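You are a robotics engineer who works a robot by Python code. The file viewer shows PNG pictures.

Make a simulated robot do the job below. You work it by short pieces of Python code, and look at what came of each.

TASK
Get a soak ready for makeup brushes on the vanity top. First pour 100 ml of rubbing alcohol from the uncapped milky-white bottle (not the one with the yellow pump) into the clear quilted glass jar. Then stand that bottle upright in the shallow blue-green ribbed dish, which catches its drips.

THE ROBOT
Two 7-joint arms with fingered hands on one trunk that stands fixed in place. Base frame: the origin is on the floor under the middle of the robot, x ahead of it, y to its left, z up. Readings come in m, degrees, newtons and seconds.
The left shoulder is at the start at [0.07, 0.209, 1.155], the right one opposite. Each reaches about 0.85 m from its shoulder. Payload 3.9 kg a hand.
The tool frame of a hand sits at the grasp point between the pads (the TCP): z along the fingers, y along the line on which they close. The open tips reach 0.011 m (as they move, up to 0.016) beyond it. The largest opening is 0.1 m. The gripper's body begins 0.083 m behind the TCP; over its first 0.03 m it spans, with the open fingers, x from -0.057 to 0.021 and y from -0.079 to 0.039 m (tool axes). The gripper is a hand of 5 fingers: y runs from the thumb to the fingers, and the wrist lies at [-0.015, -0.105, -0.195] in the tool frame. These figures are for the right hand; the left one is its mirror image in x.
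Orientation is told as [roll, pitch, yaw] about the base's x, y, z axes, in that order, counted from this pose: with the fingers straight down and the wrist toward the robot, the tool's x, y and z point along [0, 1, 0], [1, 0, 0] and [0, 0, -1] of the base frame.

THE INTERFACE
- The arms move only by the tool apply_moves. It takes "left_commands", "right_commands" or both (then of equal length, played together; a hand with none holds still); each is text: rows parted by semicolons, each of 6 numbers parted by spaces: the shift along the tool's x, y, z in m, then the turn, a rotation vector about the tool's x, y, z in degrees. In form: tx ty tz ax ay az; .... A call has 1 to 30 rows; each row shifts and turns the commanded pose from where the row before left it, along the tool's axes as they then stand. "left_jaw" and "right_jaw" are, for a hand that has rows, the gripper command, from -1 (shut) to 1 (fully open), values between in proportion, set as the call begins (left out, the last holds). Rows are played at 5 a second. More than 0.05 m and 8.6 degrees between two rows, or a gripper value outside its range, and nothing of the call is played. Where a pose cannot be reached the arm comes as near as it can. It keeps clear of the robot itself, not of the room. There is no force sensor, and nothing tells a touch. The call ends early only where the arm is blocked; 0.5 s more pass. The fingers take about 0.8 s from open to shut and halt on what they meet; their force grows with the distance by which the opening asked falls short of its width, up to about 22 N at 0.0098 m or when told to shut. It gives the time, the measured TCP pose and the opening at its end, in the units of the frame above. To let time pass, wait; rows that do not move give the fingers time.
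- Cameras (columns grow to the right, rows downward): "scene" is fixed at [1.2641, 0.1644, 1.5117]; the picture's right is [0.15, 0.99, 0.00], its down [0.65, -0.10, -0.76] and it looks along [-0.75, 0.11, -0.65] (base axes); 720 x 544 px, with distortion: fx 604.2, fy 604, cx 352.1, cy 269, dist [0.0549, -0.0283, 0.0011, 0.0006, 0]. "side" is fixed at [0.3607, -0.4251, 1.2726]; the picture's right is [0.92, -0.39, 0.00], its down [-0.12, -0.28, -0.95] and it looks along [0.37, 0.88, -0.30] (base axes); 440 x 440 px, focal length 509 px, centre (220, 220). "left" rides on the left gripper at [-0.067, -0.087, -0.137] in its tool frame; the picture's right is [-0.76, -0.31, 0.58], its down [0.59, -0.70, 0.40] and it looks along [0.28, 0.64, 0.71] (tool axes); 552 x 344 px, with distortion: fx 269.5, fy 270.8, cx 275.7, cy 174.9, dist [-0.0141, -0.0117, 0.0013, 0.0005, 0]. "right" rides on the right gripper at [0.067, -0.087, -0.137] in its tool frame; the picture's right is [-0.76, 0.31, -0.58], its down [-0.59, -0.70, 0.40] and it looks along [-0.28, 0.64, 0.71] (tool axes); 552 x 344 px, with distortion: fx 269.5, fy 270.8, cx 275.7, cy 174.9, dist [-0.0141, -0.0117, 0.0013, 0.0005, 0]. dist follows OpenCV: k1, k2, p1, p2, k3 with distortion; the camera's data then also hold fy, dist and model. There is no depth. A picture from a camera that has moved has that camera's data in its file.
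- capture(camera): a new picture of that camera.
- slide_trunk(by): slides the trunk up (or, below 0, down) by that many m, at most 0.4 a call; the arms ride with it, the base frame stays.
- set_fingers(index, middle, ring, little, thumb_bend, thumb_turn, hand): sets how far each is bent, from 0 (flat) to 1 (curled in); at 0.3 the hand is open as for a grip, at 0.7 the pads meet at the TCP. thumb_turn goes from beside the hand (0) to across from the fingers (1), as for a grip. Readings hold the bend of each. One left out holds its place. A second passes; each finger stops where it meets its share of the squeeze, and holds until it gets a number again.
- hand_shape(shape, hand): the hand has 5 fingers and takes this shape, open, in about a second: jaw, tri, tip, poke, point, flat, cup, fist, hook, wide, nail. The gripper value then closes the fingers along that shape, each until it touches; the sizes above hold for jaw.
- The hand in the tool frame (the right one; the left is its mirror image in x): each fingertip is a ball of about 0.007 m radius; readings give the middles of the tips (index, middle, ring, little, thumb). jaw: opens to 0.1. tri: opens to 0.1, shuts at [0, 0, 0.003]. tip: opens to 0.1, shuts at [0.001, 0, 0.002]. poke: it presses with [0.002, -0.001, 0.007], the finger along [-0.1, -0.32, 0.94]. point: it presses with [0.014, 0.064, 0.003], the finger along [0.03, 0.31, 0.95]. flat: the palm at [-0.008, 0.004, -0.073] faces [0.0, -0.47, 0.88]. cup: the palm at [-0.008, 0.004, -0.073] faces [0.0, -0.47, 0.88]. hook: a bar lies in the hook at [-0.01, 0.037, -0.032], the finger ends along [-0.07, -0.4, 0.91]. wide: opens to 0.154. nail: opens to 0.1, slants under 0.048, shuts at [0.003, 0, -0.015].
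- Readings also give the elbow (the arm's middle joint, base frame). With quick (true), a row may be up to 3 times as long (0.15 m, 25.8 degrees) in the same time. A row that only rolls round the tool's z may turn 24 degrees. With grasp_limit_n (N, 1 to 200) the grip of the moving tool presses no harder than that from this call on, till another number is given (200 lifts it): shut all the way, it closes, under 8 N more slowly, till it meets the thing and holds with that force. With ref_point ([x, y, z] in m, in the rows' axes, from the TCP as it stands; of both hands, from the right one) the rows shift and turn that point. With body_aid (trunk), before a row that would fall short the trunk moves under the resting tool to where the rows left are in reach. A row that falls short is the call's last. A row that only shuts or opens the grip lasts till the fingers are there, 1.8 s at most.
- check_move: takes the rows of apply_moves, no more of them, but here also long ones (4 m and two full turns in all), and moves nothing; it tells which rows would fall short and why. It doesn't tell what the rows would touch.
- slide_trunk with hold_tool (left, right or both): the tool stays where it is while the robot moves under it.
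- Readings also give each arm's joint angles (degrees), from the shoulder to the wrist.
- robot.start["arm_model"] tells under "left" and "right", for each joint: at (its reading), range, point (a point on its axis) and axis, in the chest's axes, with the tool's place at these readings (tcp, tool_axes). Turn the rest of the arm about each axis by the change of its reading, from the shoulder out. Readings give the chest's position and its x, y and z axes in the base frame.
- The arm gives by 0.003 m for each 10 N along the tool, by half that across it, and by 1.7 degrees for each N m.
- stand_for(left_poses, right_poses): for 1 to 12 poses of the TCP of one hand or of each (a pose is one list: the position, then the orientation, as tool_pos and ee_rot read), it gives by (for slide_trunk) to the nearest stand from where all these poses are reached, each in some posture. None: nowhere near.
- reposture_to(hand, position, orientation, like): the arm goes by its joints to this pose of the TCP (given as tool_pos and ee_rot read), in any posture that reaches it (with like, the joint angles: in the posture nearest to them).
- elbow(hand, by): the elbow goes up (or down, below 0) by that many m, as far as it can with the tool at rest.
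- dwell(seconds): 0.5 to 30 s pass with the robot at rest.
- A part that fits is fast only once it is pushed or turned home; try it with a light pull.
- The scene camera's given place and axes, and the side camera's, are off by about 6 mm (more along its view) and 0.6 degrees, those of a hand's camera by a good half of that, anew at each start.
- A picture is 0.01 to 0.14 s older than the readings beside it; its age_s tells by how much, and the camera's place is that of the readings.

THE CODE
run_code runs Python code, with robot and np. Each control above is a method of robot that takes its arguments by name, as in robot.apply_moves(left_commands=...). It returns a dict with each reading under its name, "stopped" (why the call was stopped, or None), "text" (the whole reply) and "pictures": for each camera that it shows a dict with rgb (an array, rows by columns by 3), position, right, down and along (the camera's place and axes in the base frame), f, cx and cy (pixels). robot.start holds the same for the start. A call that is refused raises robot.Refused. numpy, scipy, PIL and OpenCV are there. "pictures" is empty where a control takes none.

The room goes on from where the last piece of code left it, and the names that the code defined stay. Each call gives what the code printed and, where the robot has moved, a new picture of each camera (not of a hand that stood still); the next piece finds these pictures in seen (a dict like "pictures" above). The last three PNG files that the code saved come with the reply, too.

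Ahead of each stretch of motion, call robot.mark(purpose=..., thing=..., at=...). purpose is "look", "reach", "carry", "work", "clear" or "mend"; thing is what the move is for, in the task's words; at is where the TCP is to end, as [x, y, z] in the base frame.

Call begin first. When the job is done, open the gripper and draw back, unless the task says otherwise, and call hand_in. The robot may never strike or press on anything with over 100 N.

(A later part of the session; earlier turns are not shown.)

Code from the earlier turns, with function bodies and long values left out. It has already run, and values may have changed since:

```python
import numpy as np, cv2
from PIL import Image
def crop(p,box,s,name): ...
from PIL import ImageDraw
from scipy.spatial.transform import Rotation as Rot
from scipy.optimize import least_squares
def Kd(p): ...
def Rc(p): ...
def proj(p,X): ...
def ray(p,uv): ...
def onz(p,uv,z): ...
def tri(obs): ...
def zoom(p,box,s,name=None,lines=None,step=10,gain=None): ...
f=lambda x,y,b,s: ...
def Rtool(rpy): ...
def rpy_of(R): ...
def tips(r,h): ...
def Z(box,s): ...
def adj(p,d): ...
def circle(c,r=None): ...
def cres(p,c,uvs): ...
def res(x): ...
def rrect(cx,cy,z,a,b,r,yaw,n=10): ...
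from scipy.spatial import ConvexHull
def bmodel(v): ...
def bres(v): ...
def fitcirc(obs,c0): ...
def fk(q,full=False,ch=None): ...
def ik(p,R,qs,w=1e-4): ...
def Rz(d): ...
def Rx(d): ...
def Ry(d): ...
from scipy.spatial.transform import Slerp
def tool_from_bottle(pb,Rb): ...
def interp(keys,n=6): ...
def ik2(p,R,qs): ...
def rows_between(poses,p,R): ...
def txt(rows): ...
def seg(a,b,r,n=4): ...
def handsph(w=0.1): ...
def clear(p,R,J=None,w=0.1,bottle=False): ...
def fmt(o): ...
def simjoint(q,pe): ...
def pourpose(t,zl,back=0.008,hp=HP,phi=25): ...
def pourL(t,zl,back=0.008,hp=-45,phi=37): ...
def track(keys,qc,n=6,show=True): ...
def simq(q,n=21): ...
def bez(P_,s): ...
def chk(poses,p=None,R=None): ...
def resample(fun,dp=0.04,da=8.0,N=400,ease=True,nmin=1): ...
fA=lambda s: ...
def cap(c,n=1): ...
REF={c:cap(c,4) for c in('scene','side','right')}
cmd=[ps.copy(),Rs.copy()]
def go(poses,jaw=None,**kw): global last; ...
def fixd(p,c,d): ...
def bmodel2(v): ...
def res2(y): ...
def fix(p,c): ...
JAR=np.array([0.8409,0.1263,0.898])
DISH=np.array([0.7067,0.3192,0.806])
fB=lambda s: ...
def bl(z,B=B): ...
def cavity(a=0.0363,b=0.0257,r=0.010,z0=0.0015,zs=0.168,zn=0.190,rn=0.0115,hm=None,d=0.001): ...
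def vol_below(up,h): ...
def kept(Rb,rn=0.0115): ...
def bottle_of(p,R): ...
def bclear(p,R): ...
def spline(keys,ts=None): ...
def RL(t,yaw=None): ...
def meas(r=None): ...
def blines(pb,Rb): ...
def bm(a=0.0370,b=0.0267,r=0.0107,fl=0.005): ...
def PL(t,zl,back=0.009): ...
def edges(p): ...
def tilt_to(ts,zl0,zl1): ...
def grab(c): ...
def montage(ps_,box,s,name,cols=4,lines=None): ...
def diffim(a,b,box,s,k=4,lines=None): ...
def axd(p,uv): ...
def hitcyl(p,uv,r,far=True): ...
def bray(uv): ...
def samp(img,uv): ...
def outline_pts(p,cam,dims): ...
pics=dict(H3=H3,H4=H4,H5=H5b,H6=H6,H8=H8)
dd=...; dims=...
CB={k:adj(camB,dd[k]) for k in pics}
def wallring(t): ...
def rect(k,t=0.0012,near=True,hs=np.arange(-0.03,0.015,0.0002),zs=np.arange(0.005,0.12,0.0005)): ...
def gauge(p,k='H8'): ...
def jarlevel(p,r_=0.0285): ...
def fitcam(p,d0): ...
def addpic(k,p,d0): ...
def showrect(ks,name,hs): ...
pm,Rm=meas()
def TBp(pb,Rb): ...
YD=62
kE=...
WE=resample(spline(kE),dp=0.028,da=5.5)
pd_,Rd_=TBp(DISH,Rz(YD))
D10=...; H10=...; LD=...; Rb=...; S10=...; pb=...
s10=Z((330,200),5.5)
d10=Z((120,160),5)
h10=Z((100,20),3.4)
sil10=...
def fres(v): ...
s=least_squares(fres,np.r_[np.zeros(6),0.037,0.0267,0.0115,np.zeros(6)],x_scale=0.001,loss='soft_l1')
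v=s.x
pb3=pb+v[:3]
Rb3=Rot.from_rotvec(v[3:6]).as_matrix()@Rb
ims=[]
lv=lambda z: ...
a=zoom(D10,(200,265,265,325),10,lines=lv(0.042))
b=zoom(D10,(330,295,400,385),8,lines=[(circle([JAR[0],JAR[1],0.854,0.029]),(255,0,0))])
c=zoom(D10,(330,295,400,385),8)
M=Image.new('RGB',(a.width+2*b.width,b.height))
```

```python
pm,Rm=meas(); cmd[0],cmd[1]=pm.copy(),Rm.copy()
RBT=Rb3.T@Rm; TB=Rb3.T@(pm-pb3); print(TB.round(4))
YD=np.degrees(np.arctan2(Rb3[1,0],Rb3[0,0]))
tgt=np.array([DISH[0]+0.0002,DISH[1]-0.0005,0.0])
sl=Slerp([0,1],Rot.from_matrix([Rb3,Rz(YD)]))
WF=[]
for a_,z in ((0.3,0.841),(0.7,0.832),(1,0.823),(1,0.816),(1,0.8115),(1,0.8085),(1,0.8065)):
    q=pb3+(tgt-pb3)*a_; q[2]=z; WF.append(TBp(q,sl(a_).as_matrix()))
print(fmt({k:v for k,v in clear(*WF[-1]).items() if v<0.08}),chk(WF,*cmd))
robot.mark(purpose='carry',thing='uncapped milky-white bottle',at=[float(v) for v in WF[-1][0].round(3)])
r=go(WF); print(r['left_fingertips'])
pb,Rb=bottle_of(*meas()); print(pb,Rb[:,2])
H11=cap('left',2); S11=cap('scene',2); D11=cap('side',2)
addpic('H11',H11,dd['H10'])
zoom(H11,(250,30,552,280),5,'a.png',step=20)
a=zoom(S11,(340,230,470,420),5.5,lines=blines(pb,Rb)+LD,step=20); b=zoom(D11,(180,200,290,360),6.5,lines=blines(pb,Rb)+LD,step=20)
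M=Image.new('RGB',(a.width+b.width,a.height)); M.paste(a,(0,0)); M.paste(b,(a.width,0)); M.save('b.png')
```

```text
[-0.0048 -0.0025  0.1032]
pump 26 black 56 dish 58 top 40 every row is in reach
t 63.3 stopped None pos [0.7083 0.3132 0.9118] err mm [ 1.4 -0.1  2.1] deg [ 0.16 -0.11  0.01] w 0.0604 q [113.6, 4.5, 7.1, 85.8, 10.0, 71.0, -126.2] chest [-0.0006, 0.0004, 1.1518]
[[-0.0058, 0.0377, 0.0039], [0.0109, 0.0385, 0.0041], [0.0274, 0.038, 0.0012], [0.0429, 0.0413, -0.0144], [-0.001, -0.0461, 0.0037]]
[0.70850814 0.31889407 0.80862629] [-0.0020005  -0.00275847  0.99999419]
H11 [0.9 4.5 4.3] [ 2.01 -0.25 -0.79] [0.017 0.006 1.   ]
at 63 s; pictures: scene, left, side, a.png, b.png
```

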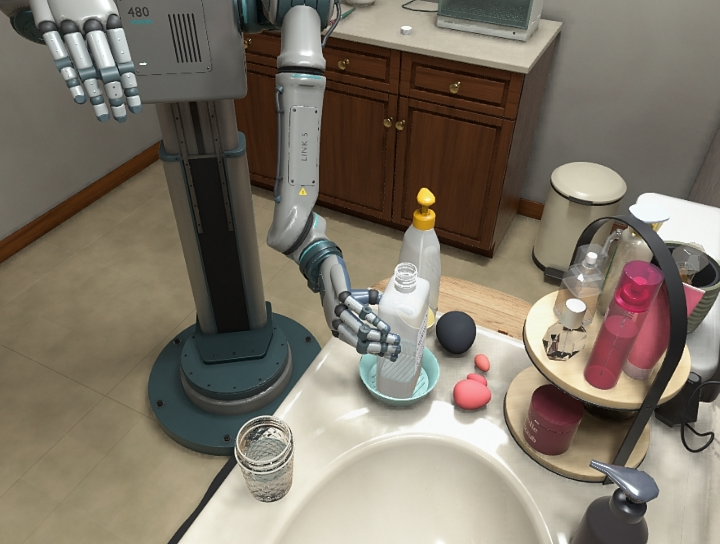

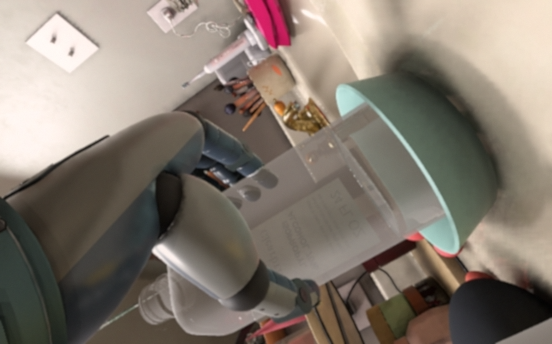

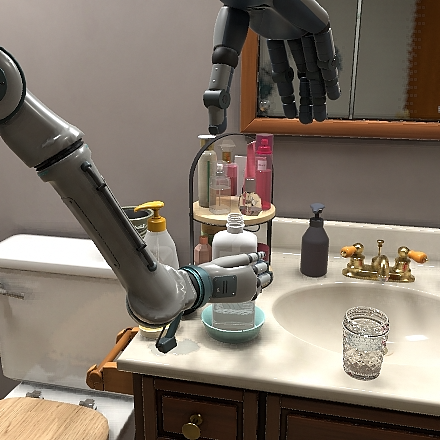

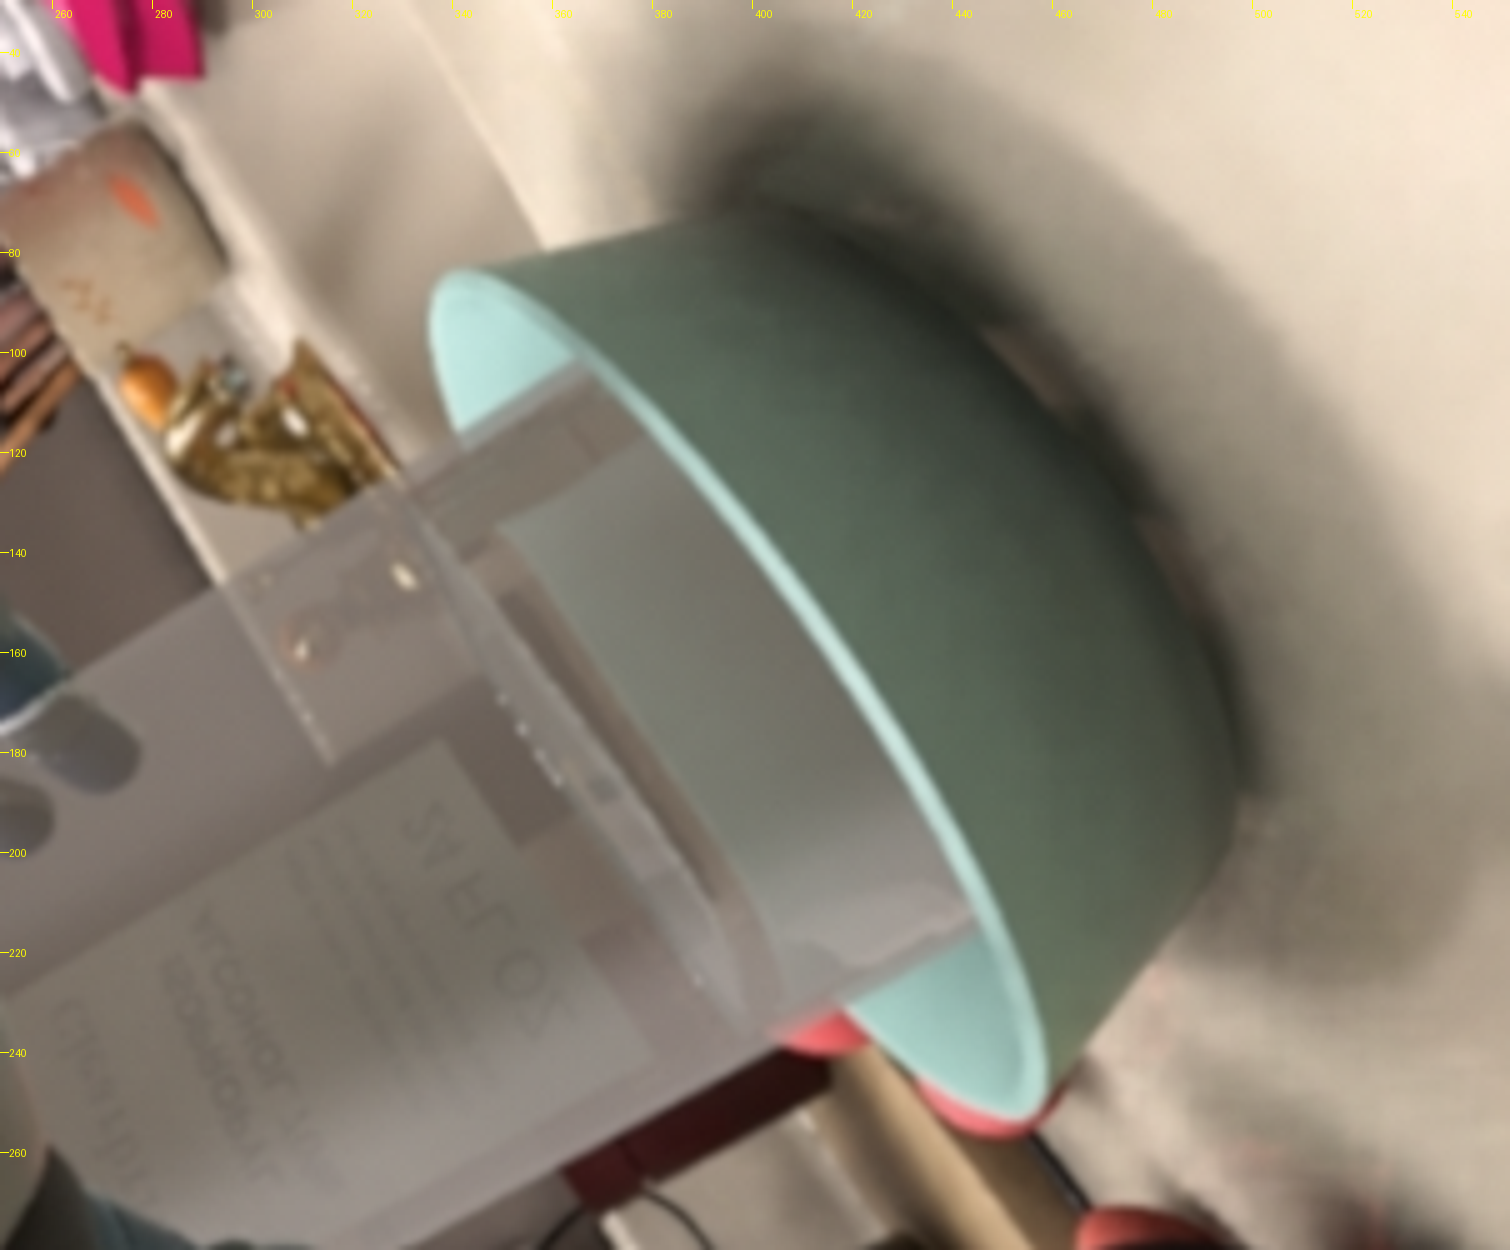

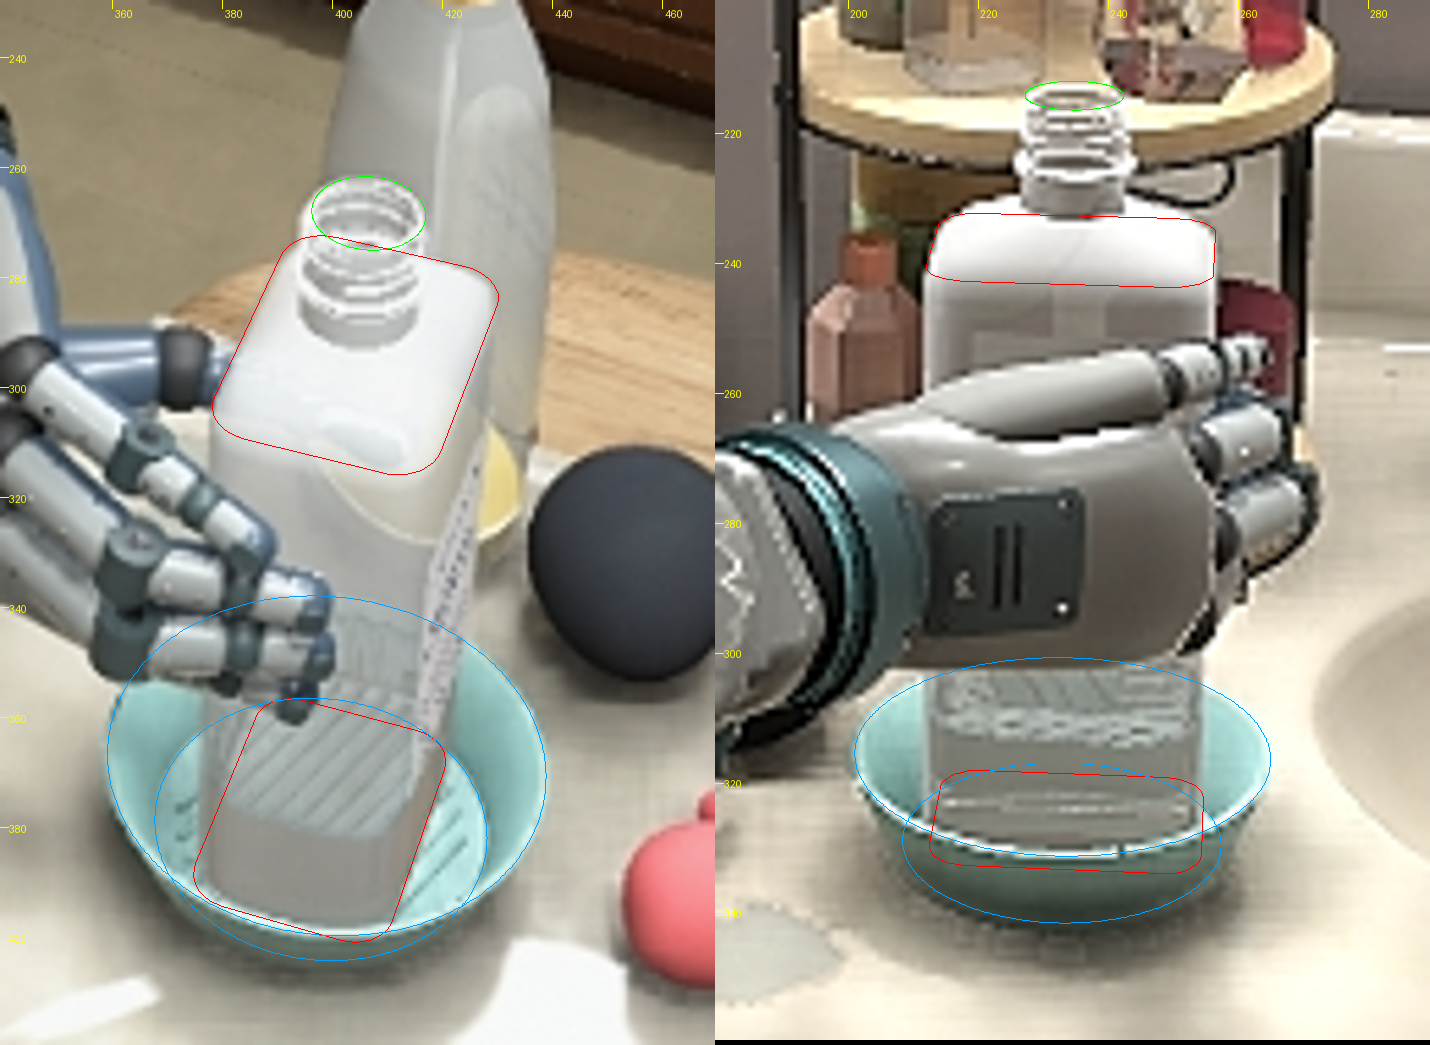

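```python
hd=Rz(YD)[:,0]; ld=Rz(YD)[:,1]
p0_,R0_=cmd[0].copy(),cmd[1].copy()
pend=p0_-0.15*hd-0.01*ld+[0,0,0.085]
robot.mark(purpose='clear',thing='uncapped milky-white bottle',at=[float(v) for v in pend.round(3)])
r=go([(p0_,R0_)],jaw=1.0); print(r['left_fingertips'])
H12=cap('left',1); S12=cap('scene',2); D12=cap('side',2)
a=zoom(S12,(340,230,470,420),5.5,lines=blines(pb,Rb)+LD,step=20); b=zoom(D12,(180,200,290,360),6.5,lines=blines(pb,Rb)+LD,step=20)
M=Image.new('RGB',(a.width+b.width,a.height)); M.paste(a,(0,0)); M.paste(b,(a.width,0)); M.save('b.png')
fG=lambda s:(bez([p0_,p0_-0.07*hd+0.004*ld,p0_-0.11*hd+[0,0,0.015],pend],s),R0_)
WG=resample(fG,dp=0.025)
for p,R in WG: print(((p-p0_)@Rz(YD)*1000).round(0),fmt({k:v for k,v in clear(p,R).items() if v<0.07}))
print(chk(WG,*cmd))
```

```text
t 64.6 stopped None pos [0.7081 0.313  0.9122] err mm [ 1.2 -0.3  2.5] deg [ 0.16 -0.11  0.01] w 0.0995 q [113.7, 4.5, 7.1, 85.9, 10.0, 71.0, -126.2] chest [-0.0007, 0.0003, 1.1518]
[[-0.0075, 0.0555, 0.0003], [0.0106, 0.0571, 0.0025], [0.0278, 0.0582, 0.0008], [0.0434, 0.0537, -0.0206], [0.0002, -0.0586, 0.0026]]
[-12.   1.   0.] pump 29 black 63 dish 59 top 40
[-34.   1.   2.] pump 33 dish 61 top 42
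[-57.   1.   5.] pump 43 dish 68 top 46
[-79.   1.  13.] pump 57 top 53
[-99.  -1.  24.] top 64
[-116.   -3.   39.] 
[-131.   -6.   56.] 
[-144.   -9.   75.] 
[-150.  -10.   85.] 
every row is in reach
at 65 s; pictures: scene, left, side, b.png
```

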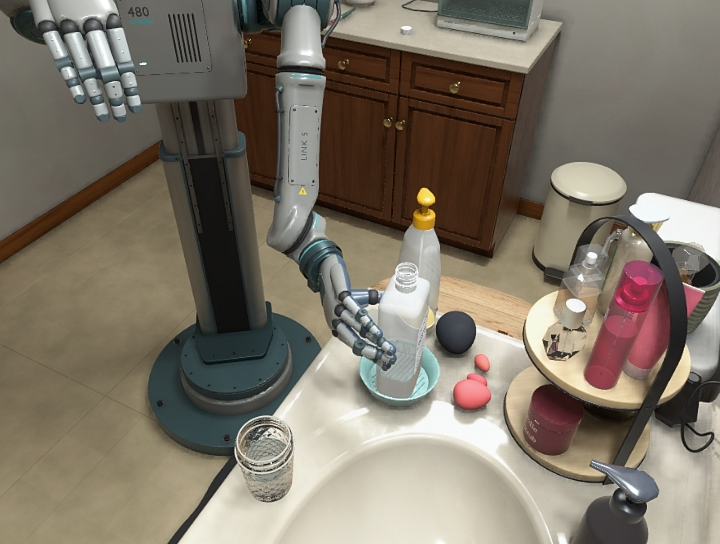

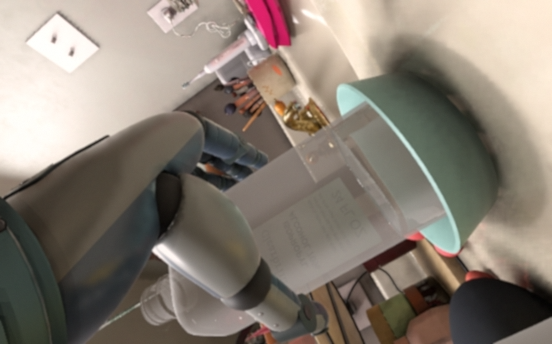

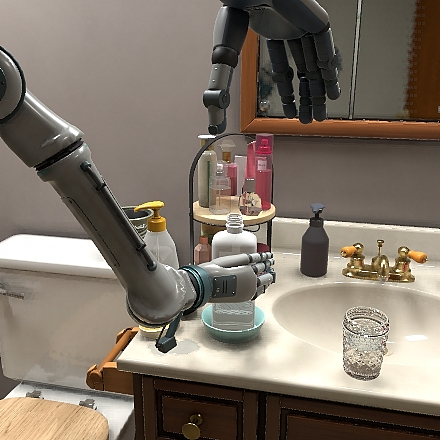

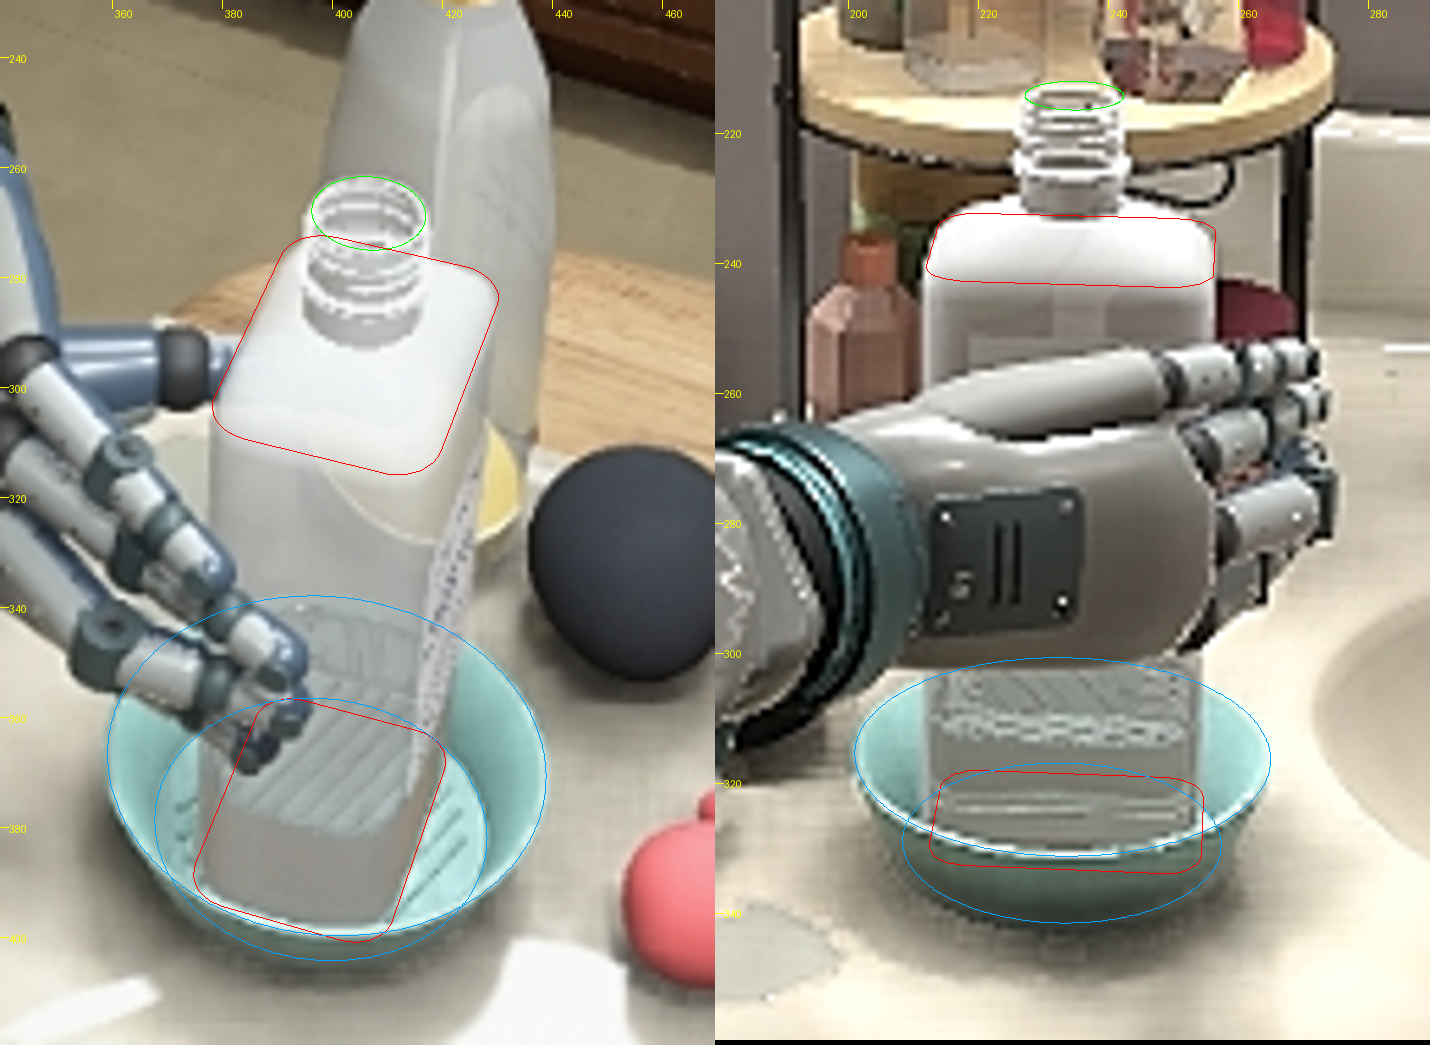

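```python
robot.mark(purpose='clear',thing='uncapped milky-white bottle',at=[float(v) for v in pend.round(3)])
r=go(WG)
S13=cap('scene',3); D13=cap('side',3); R13=cap('right',2)
zoom(S13,(200,170,720,544),3,'a.png',step=0)
A=S13['f32']*(REF['scene']['f32'][440:500,300:340].mean((0,1))/S13['f32'][440:500,300:340].mean((0,1)))
q=dict(S13); q['rgb']=np.clip(128+2*(A-REF['scene']['f32']),0,255).astype(np.uint8); zoom(q,(0,0,720,544),2,'b.png',step=0)
zoom(R13,(0,0,340,240),4,'c.png',step=0)
```

```text
t 66.8 stopped None pos [0.6469 0.1756 0.9953] err mm [ 1.7 -0.6  0.6] deg [ 0.29 -0.07  0.01] w 0.0986 q [130.6, -6.6, 20.6, 102.1, 25.2, 82.5, -139.0] chest [-0.0003, 0.0003, 1.1528]
at 67 s; pictures: scene, left, side, a.png, b.png, c.png
```

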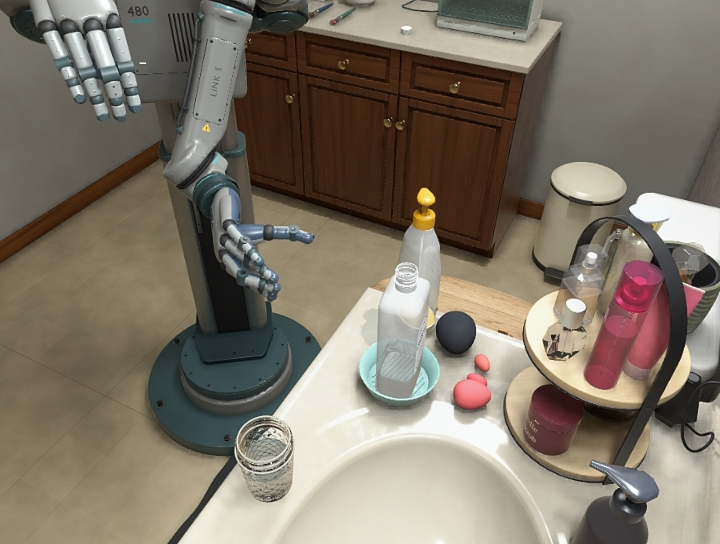

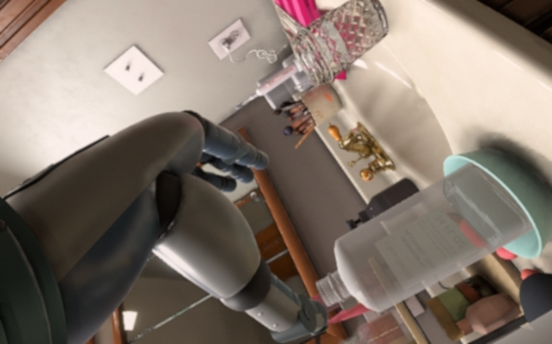

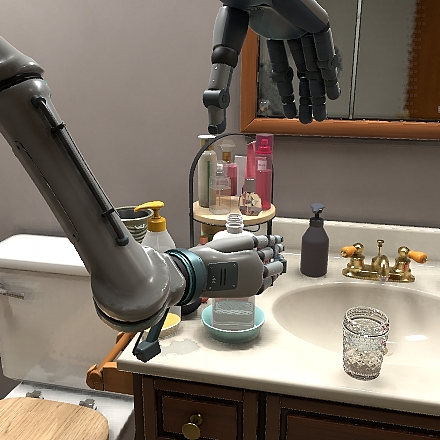

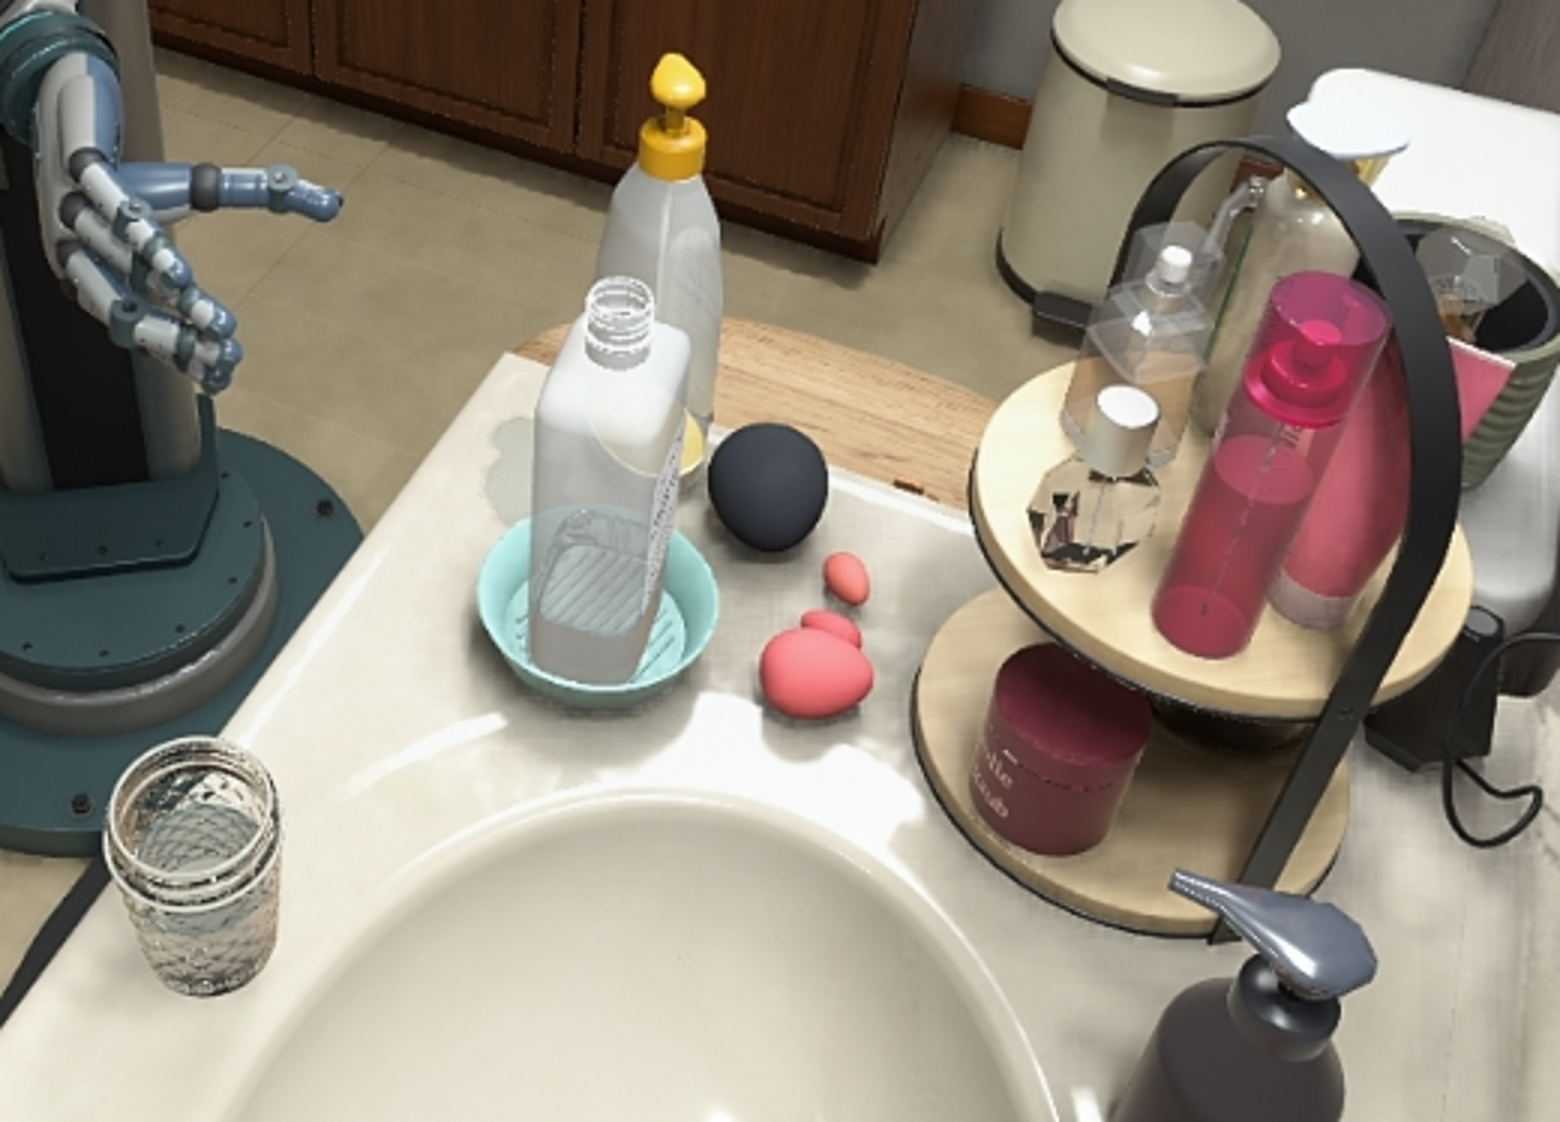

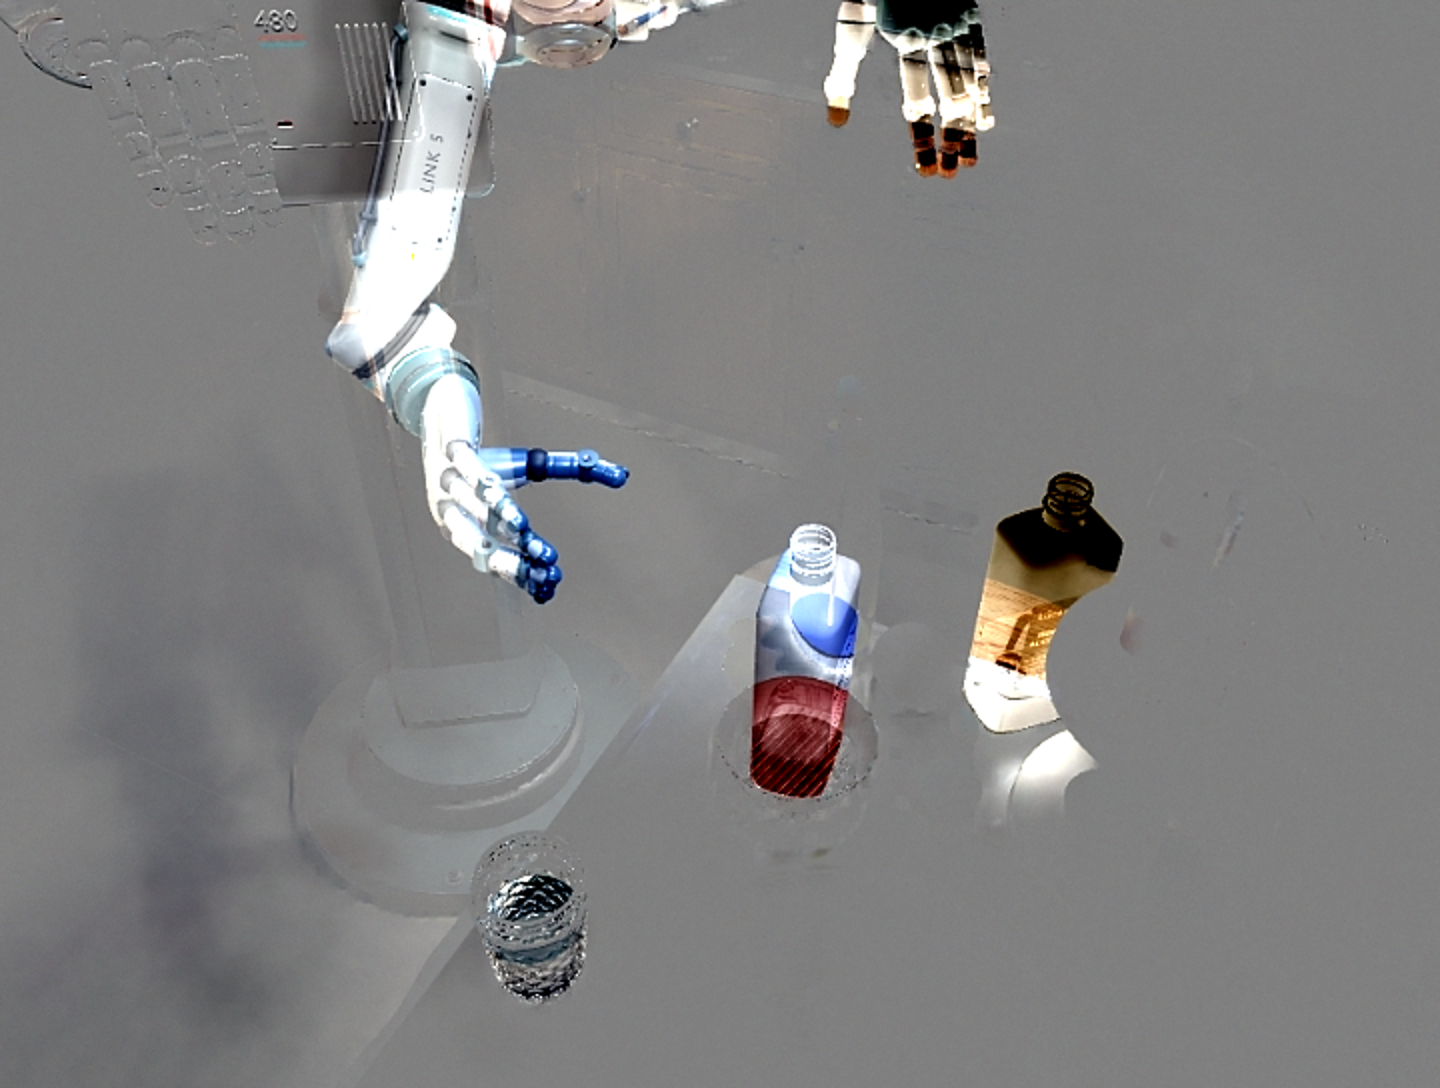

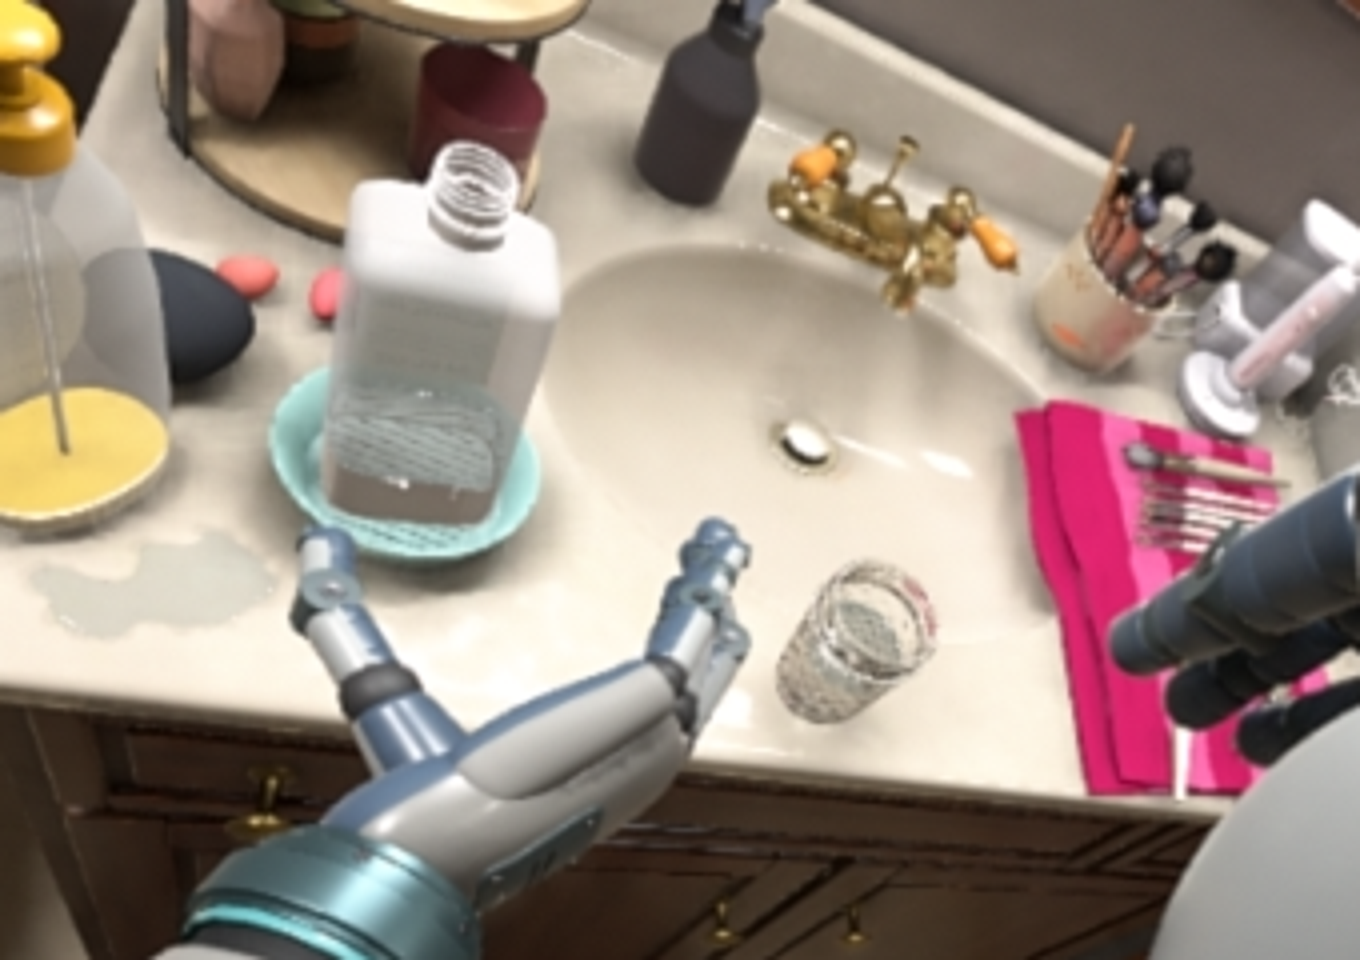

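Request:
hand_in()

```text
Handed in.
```

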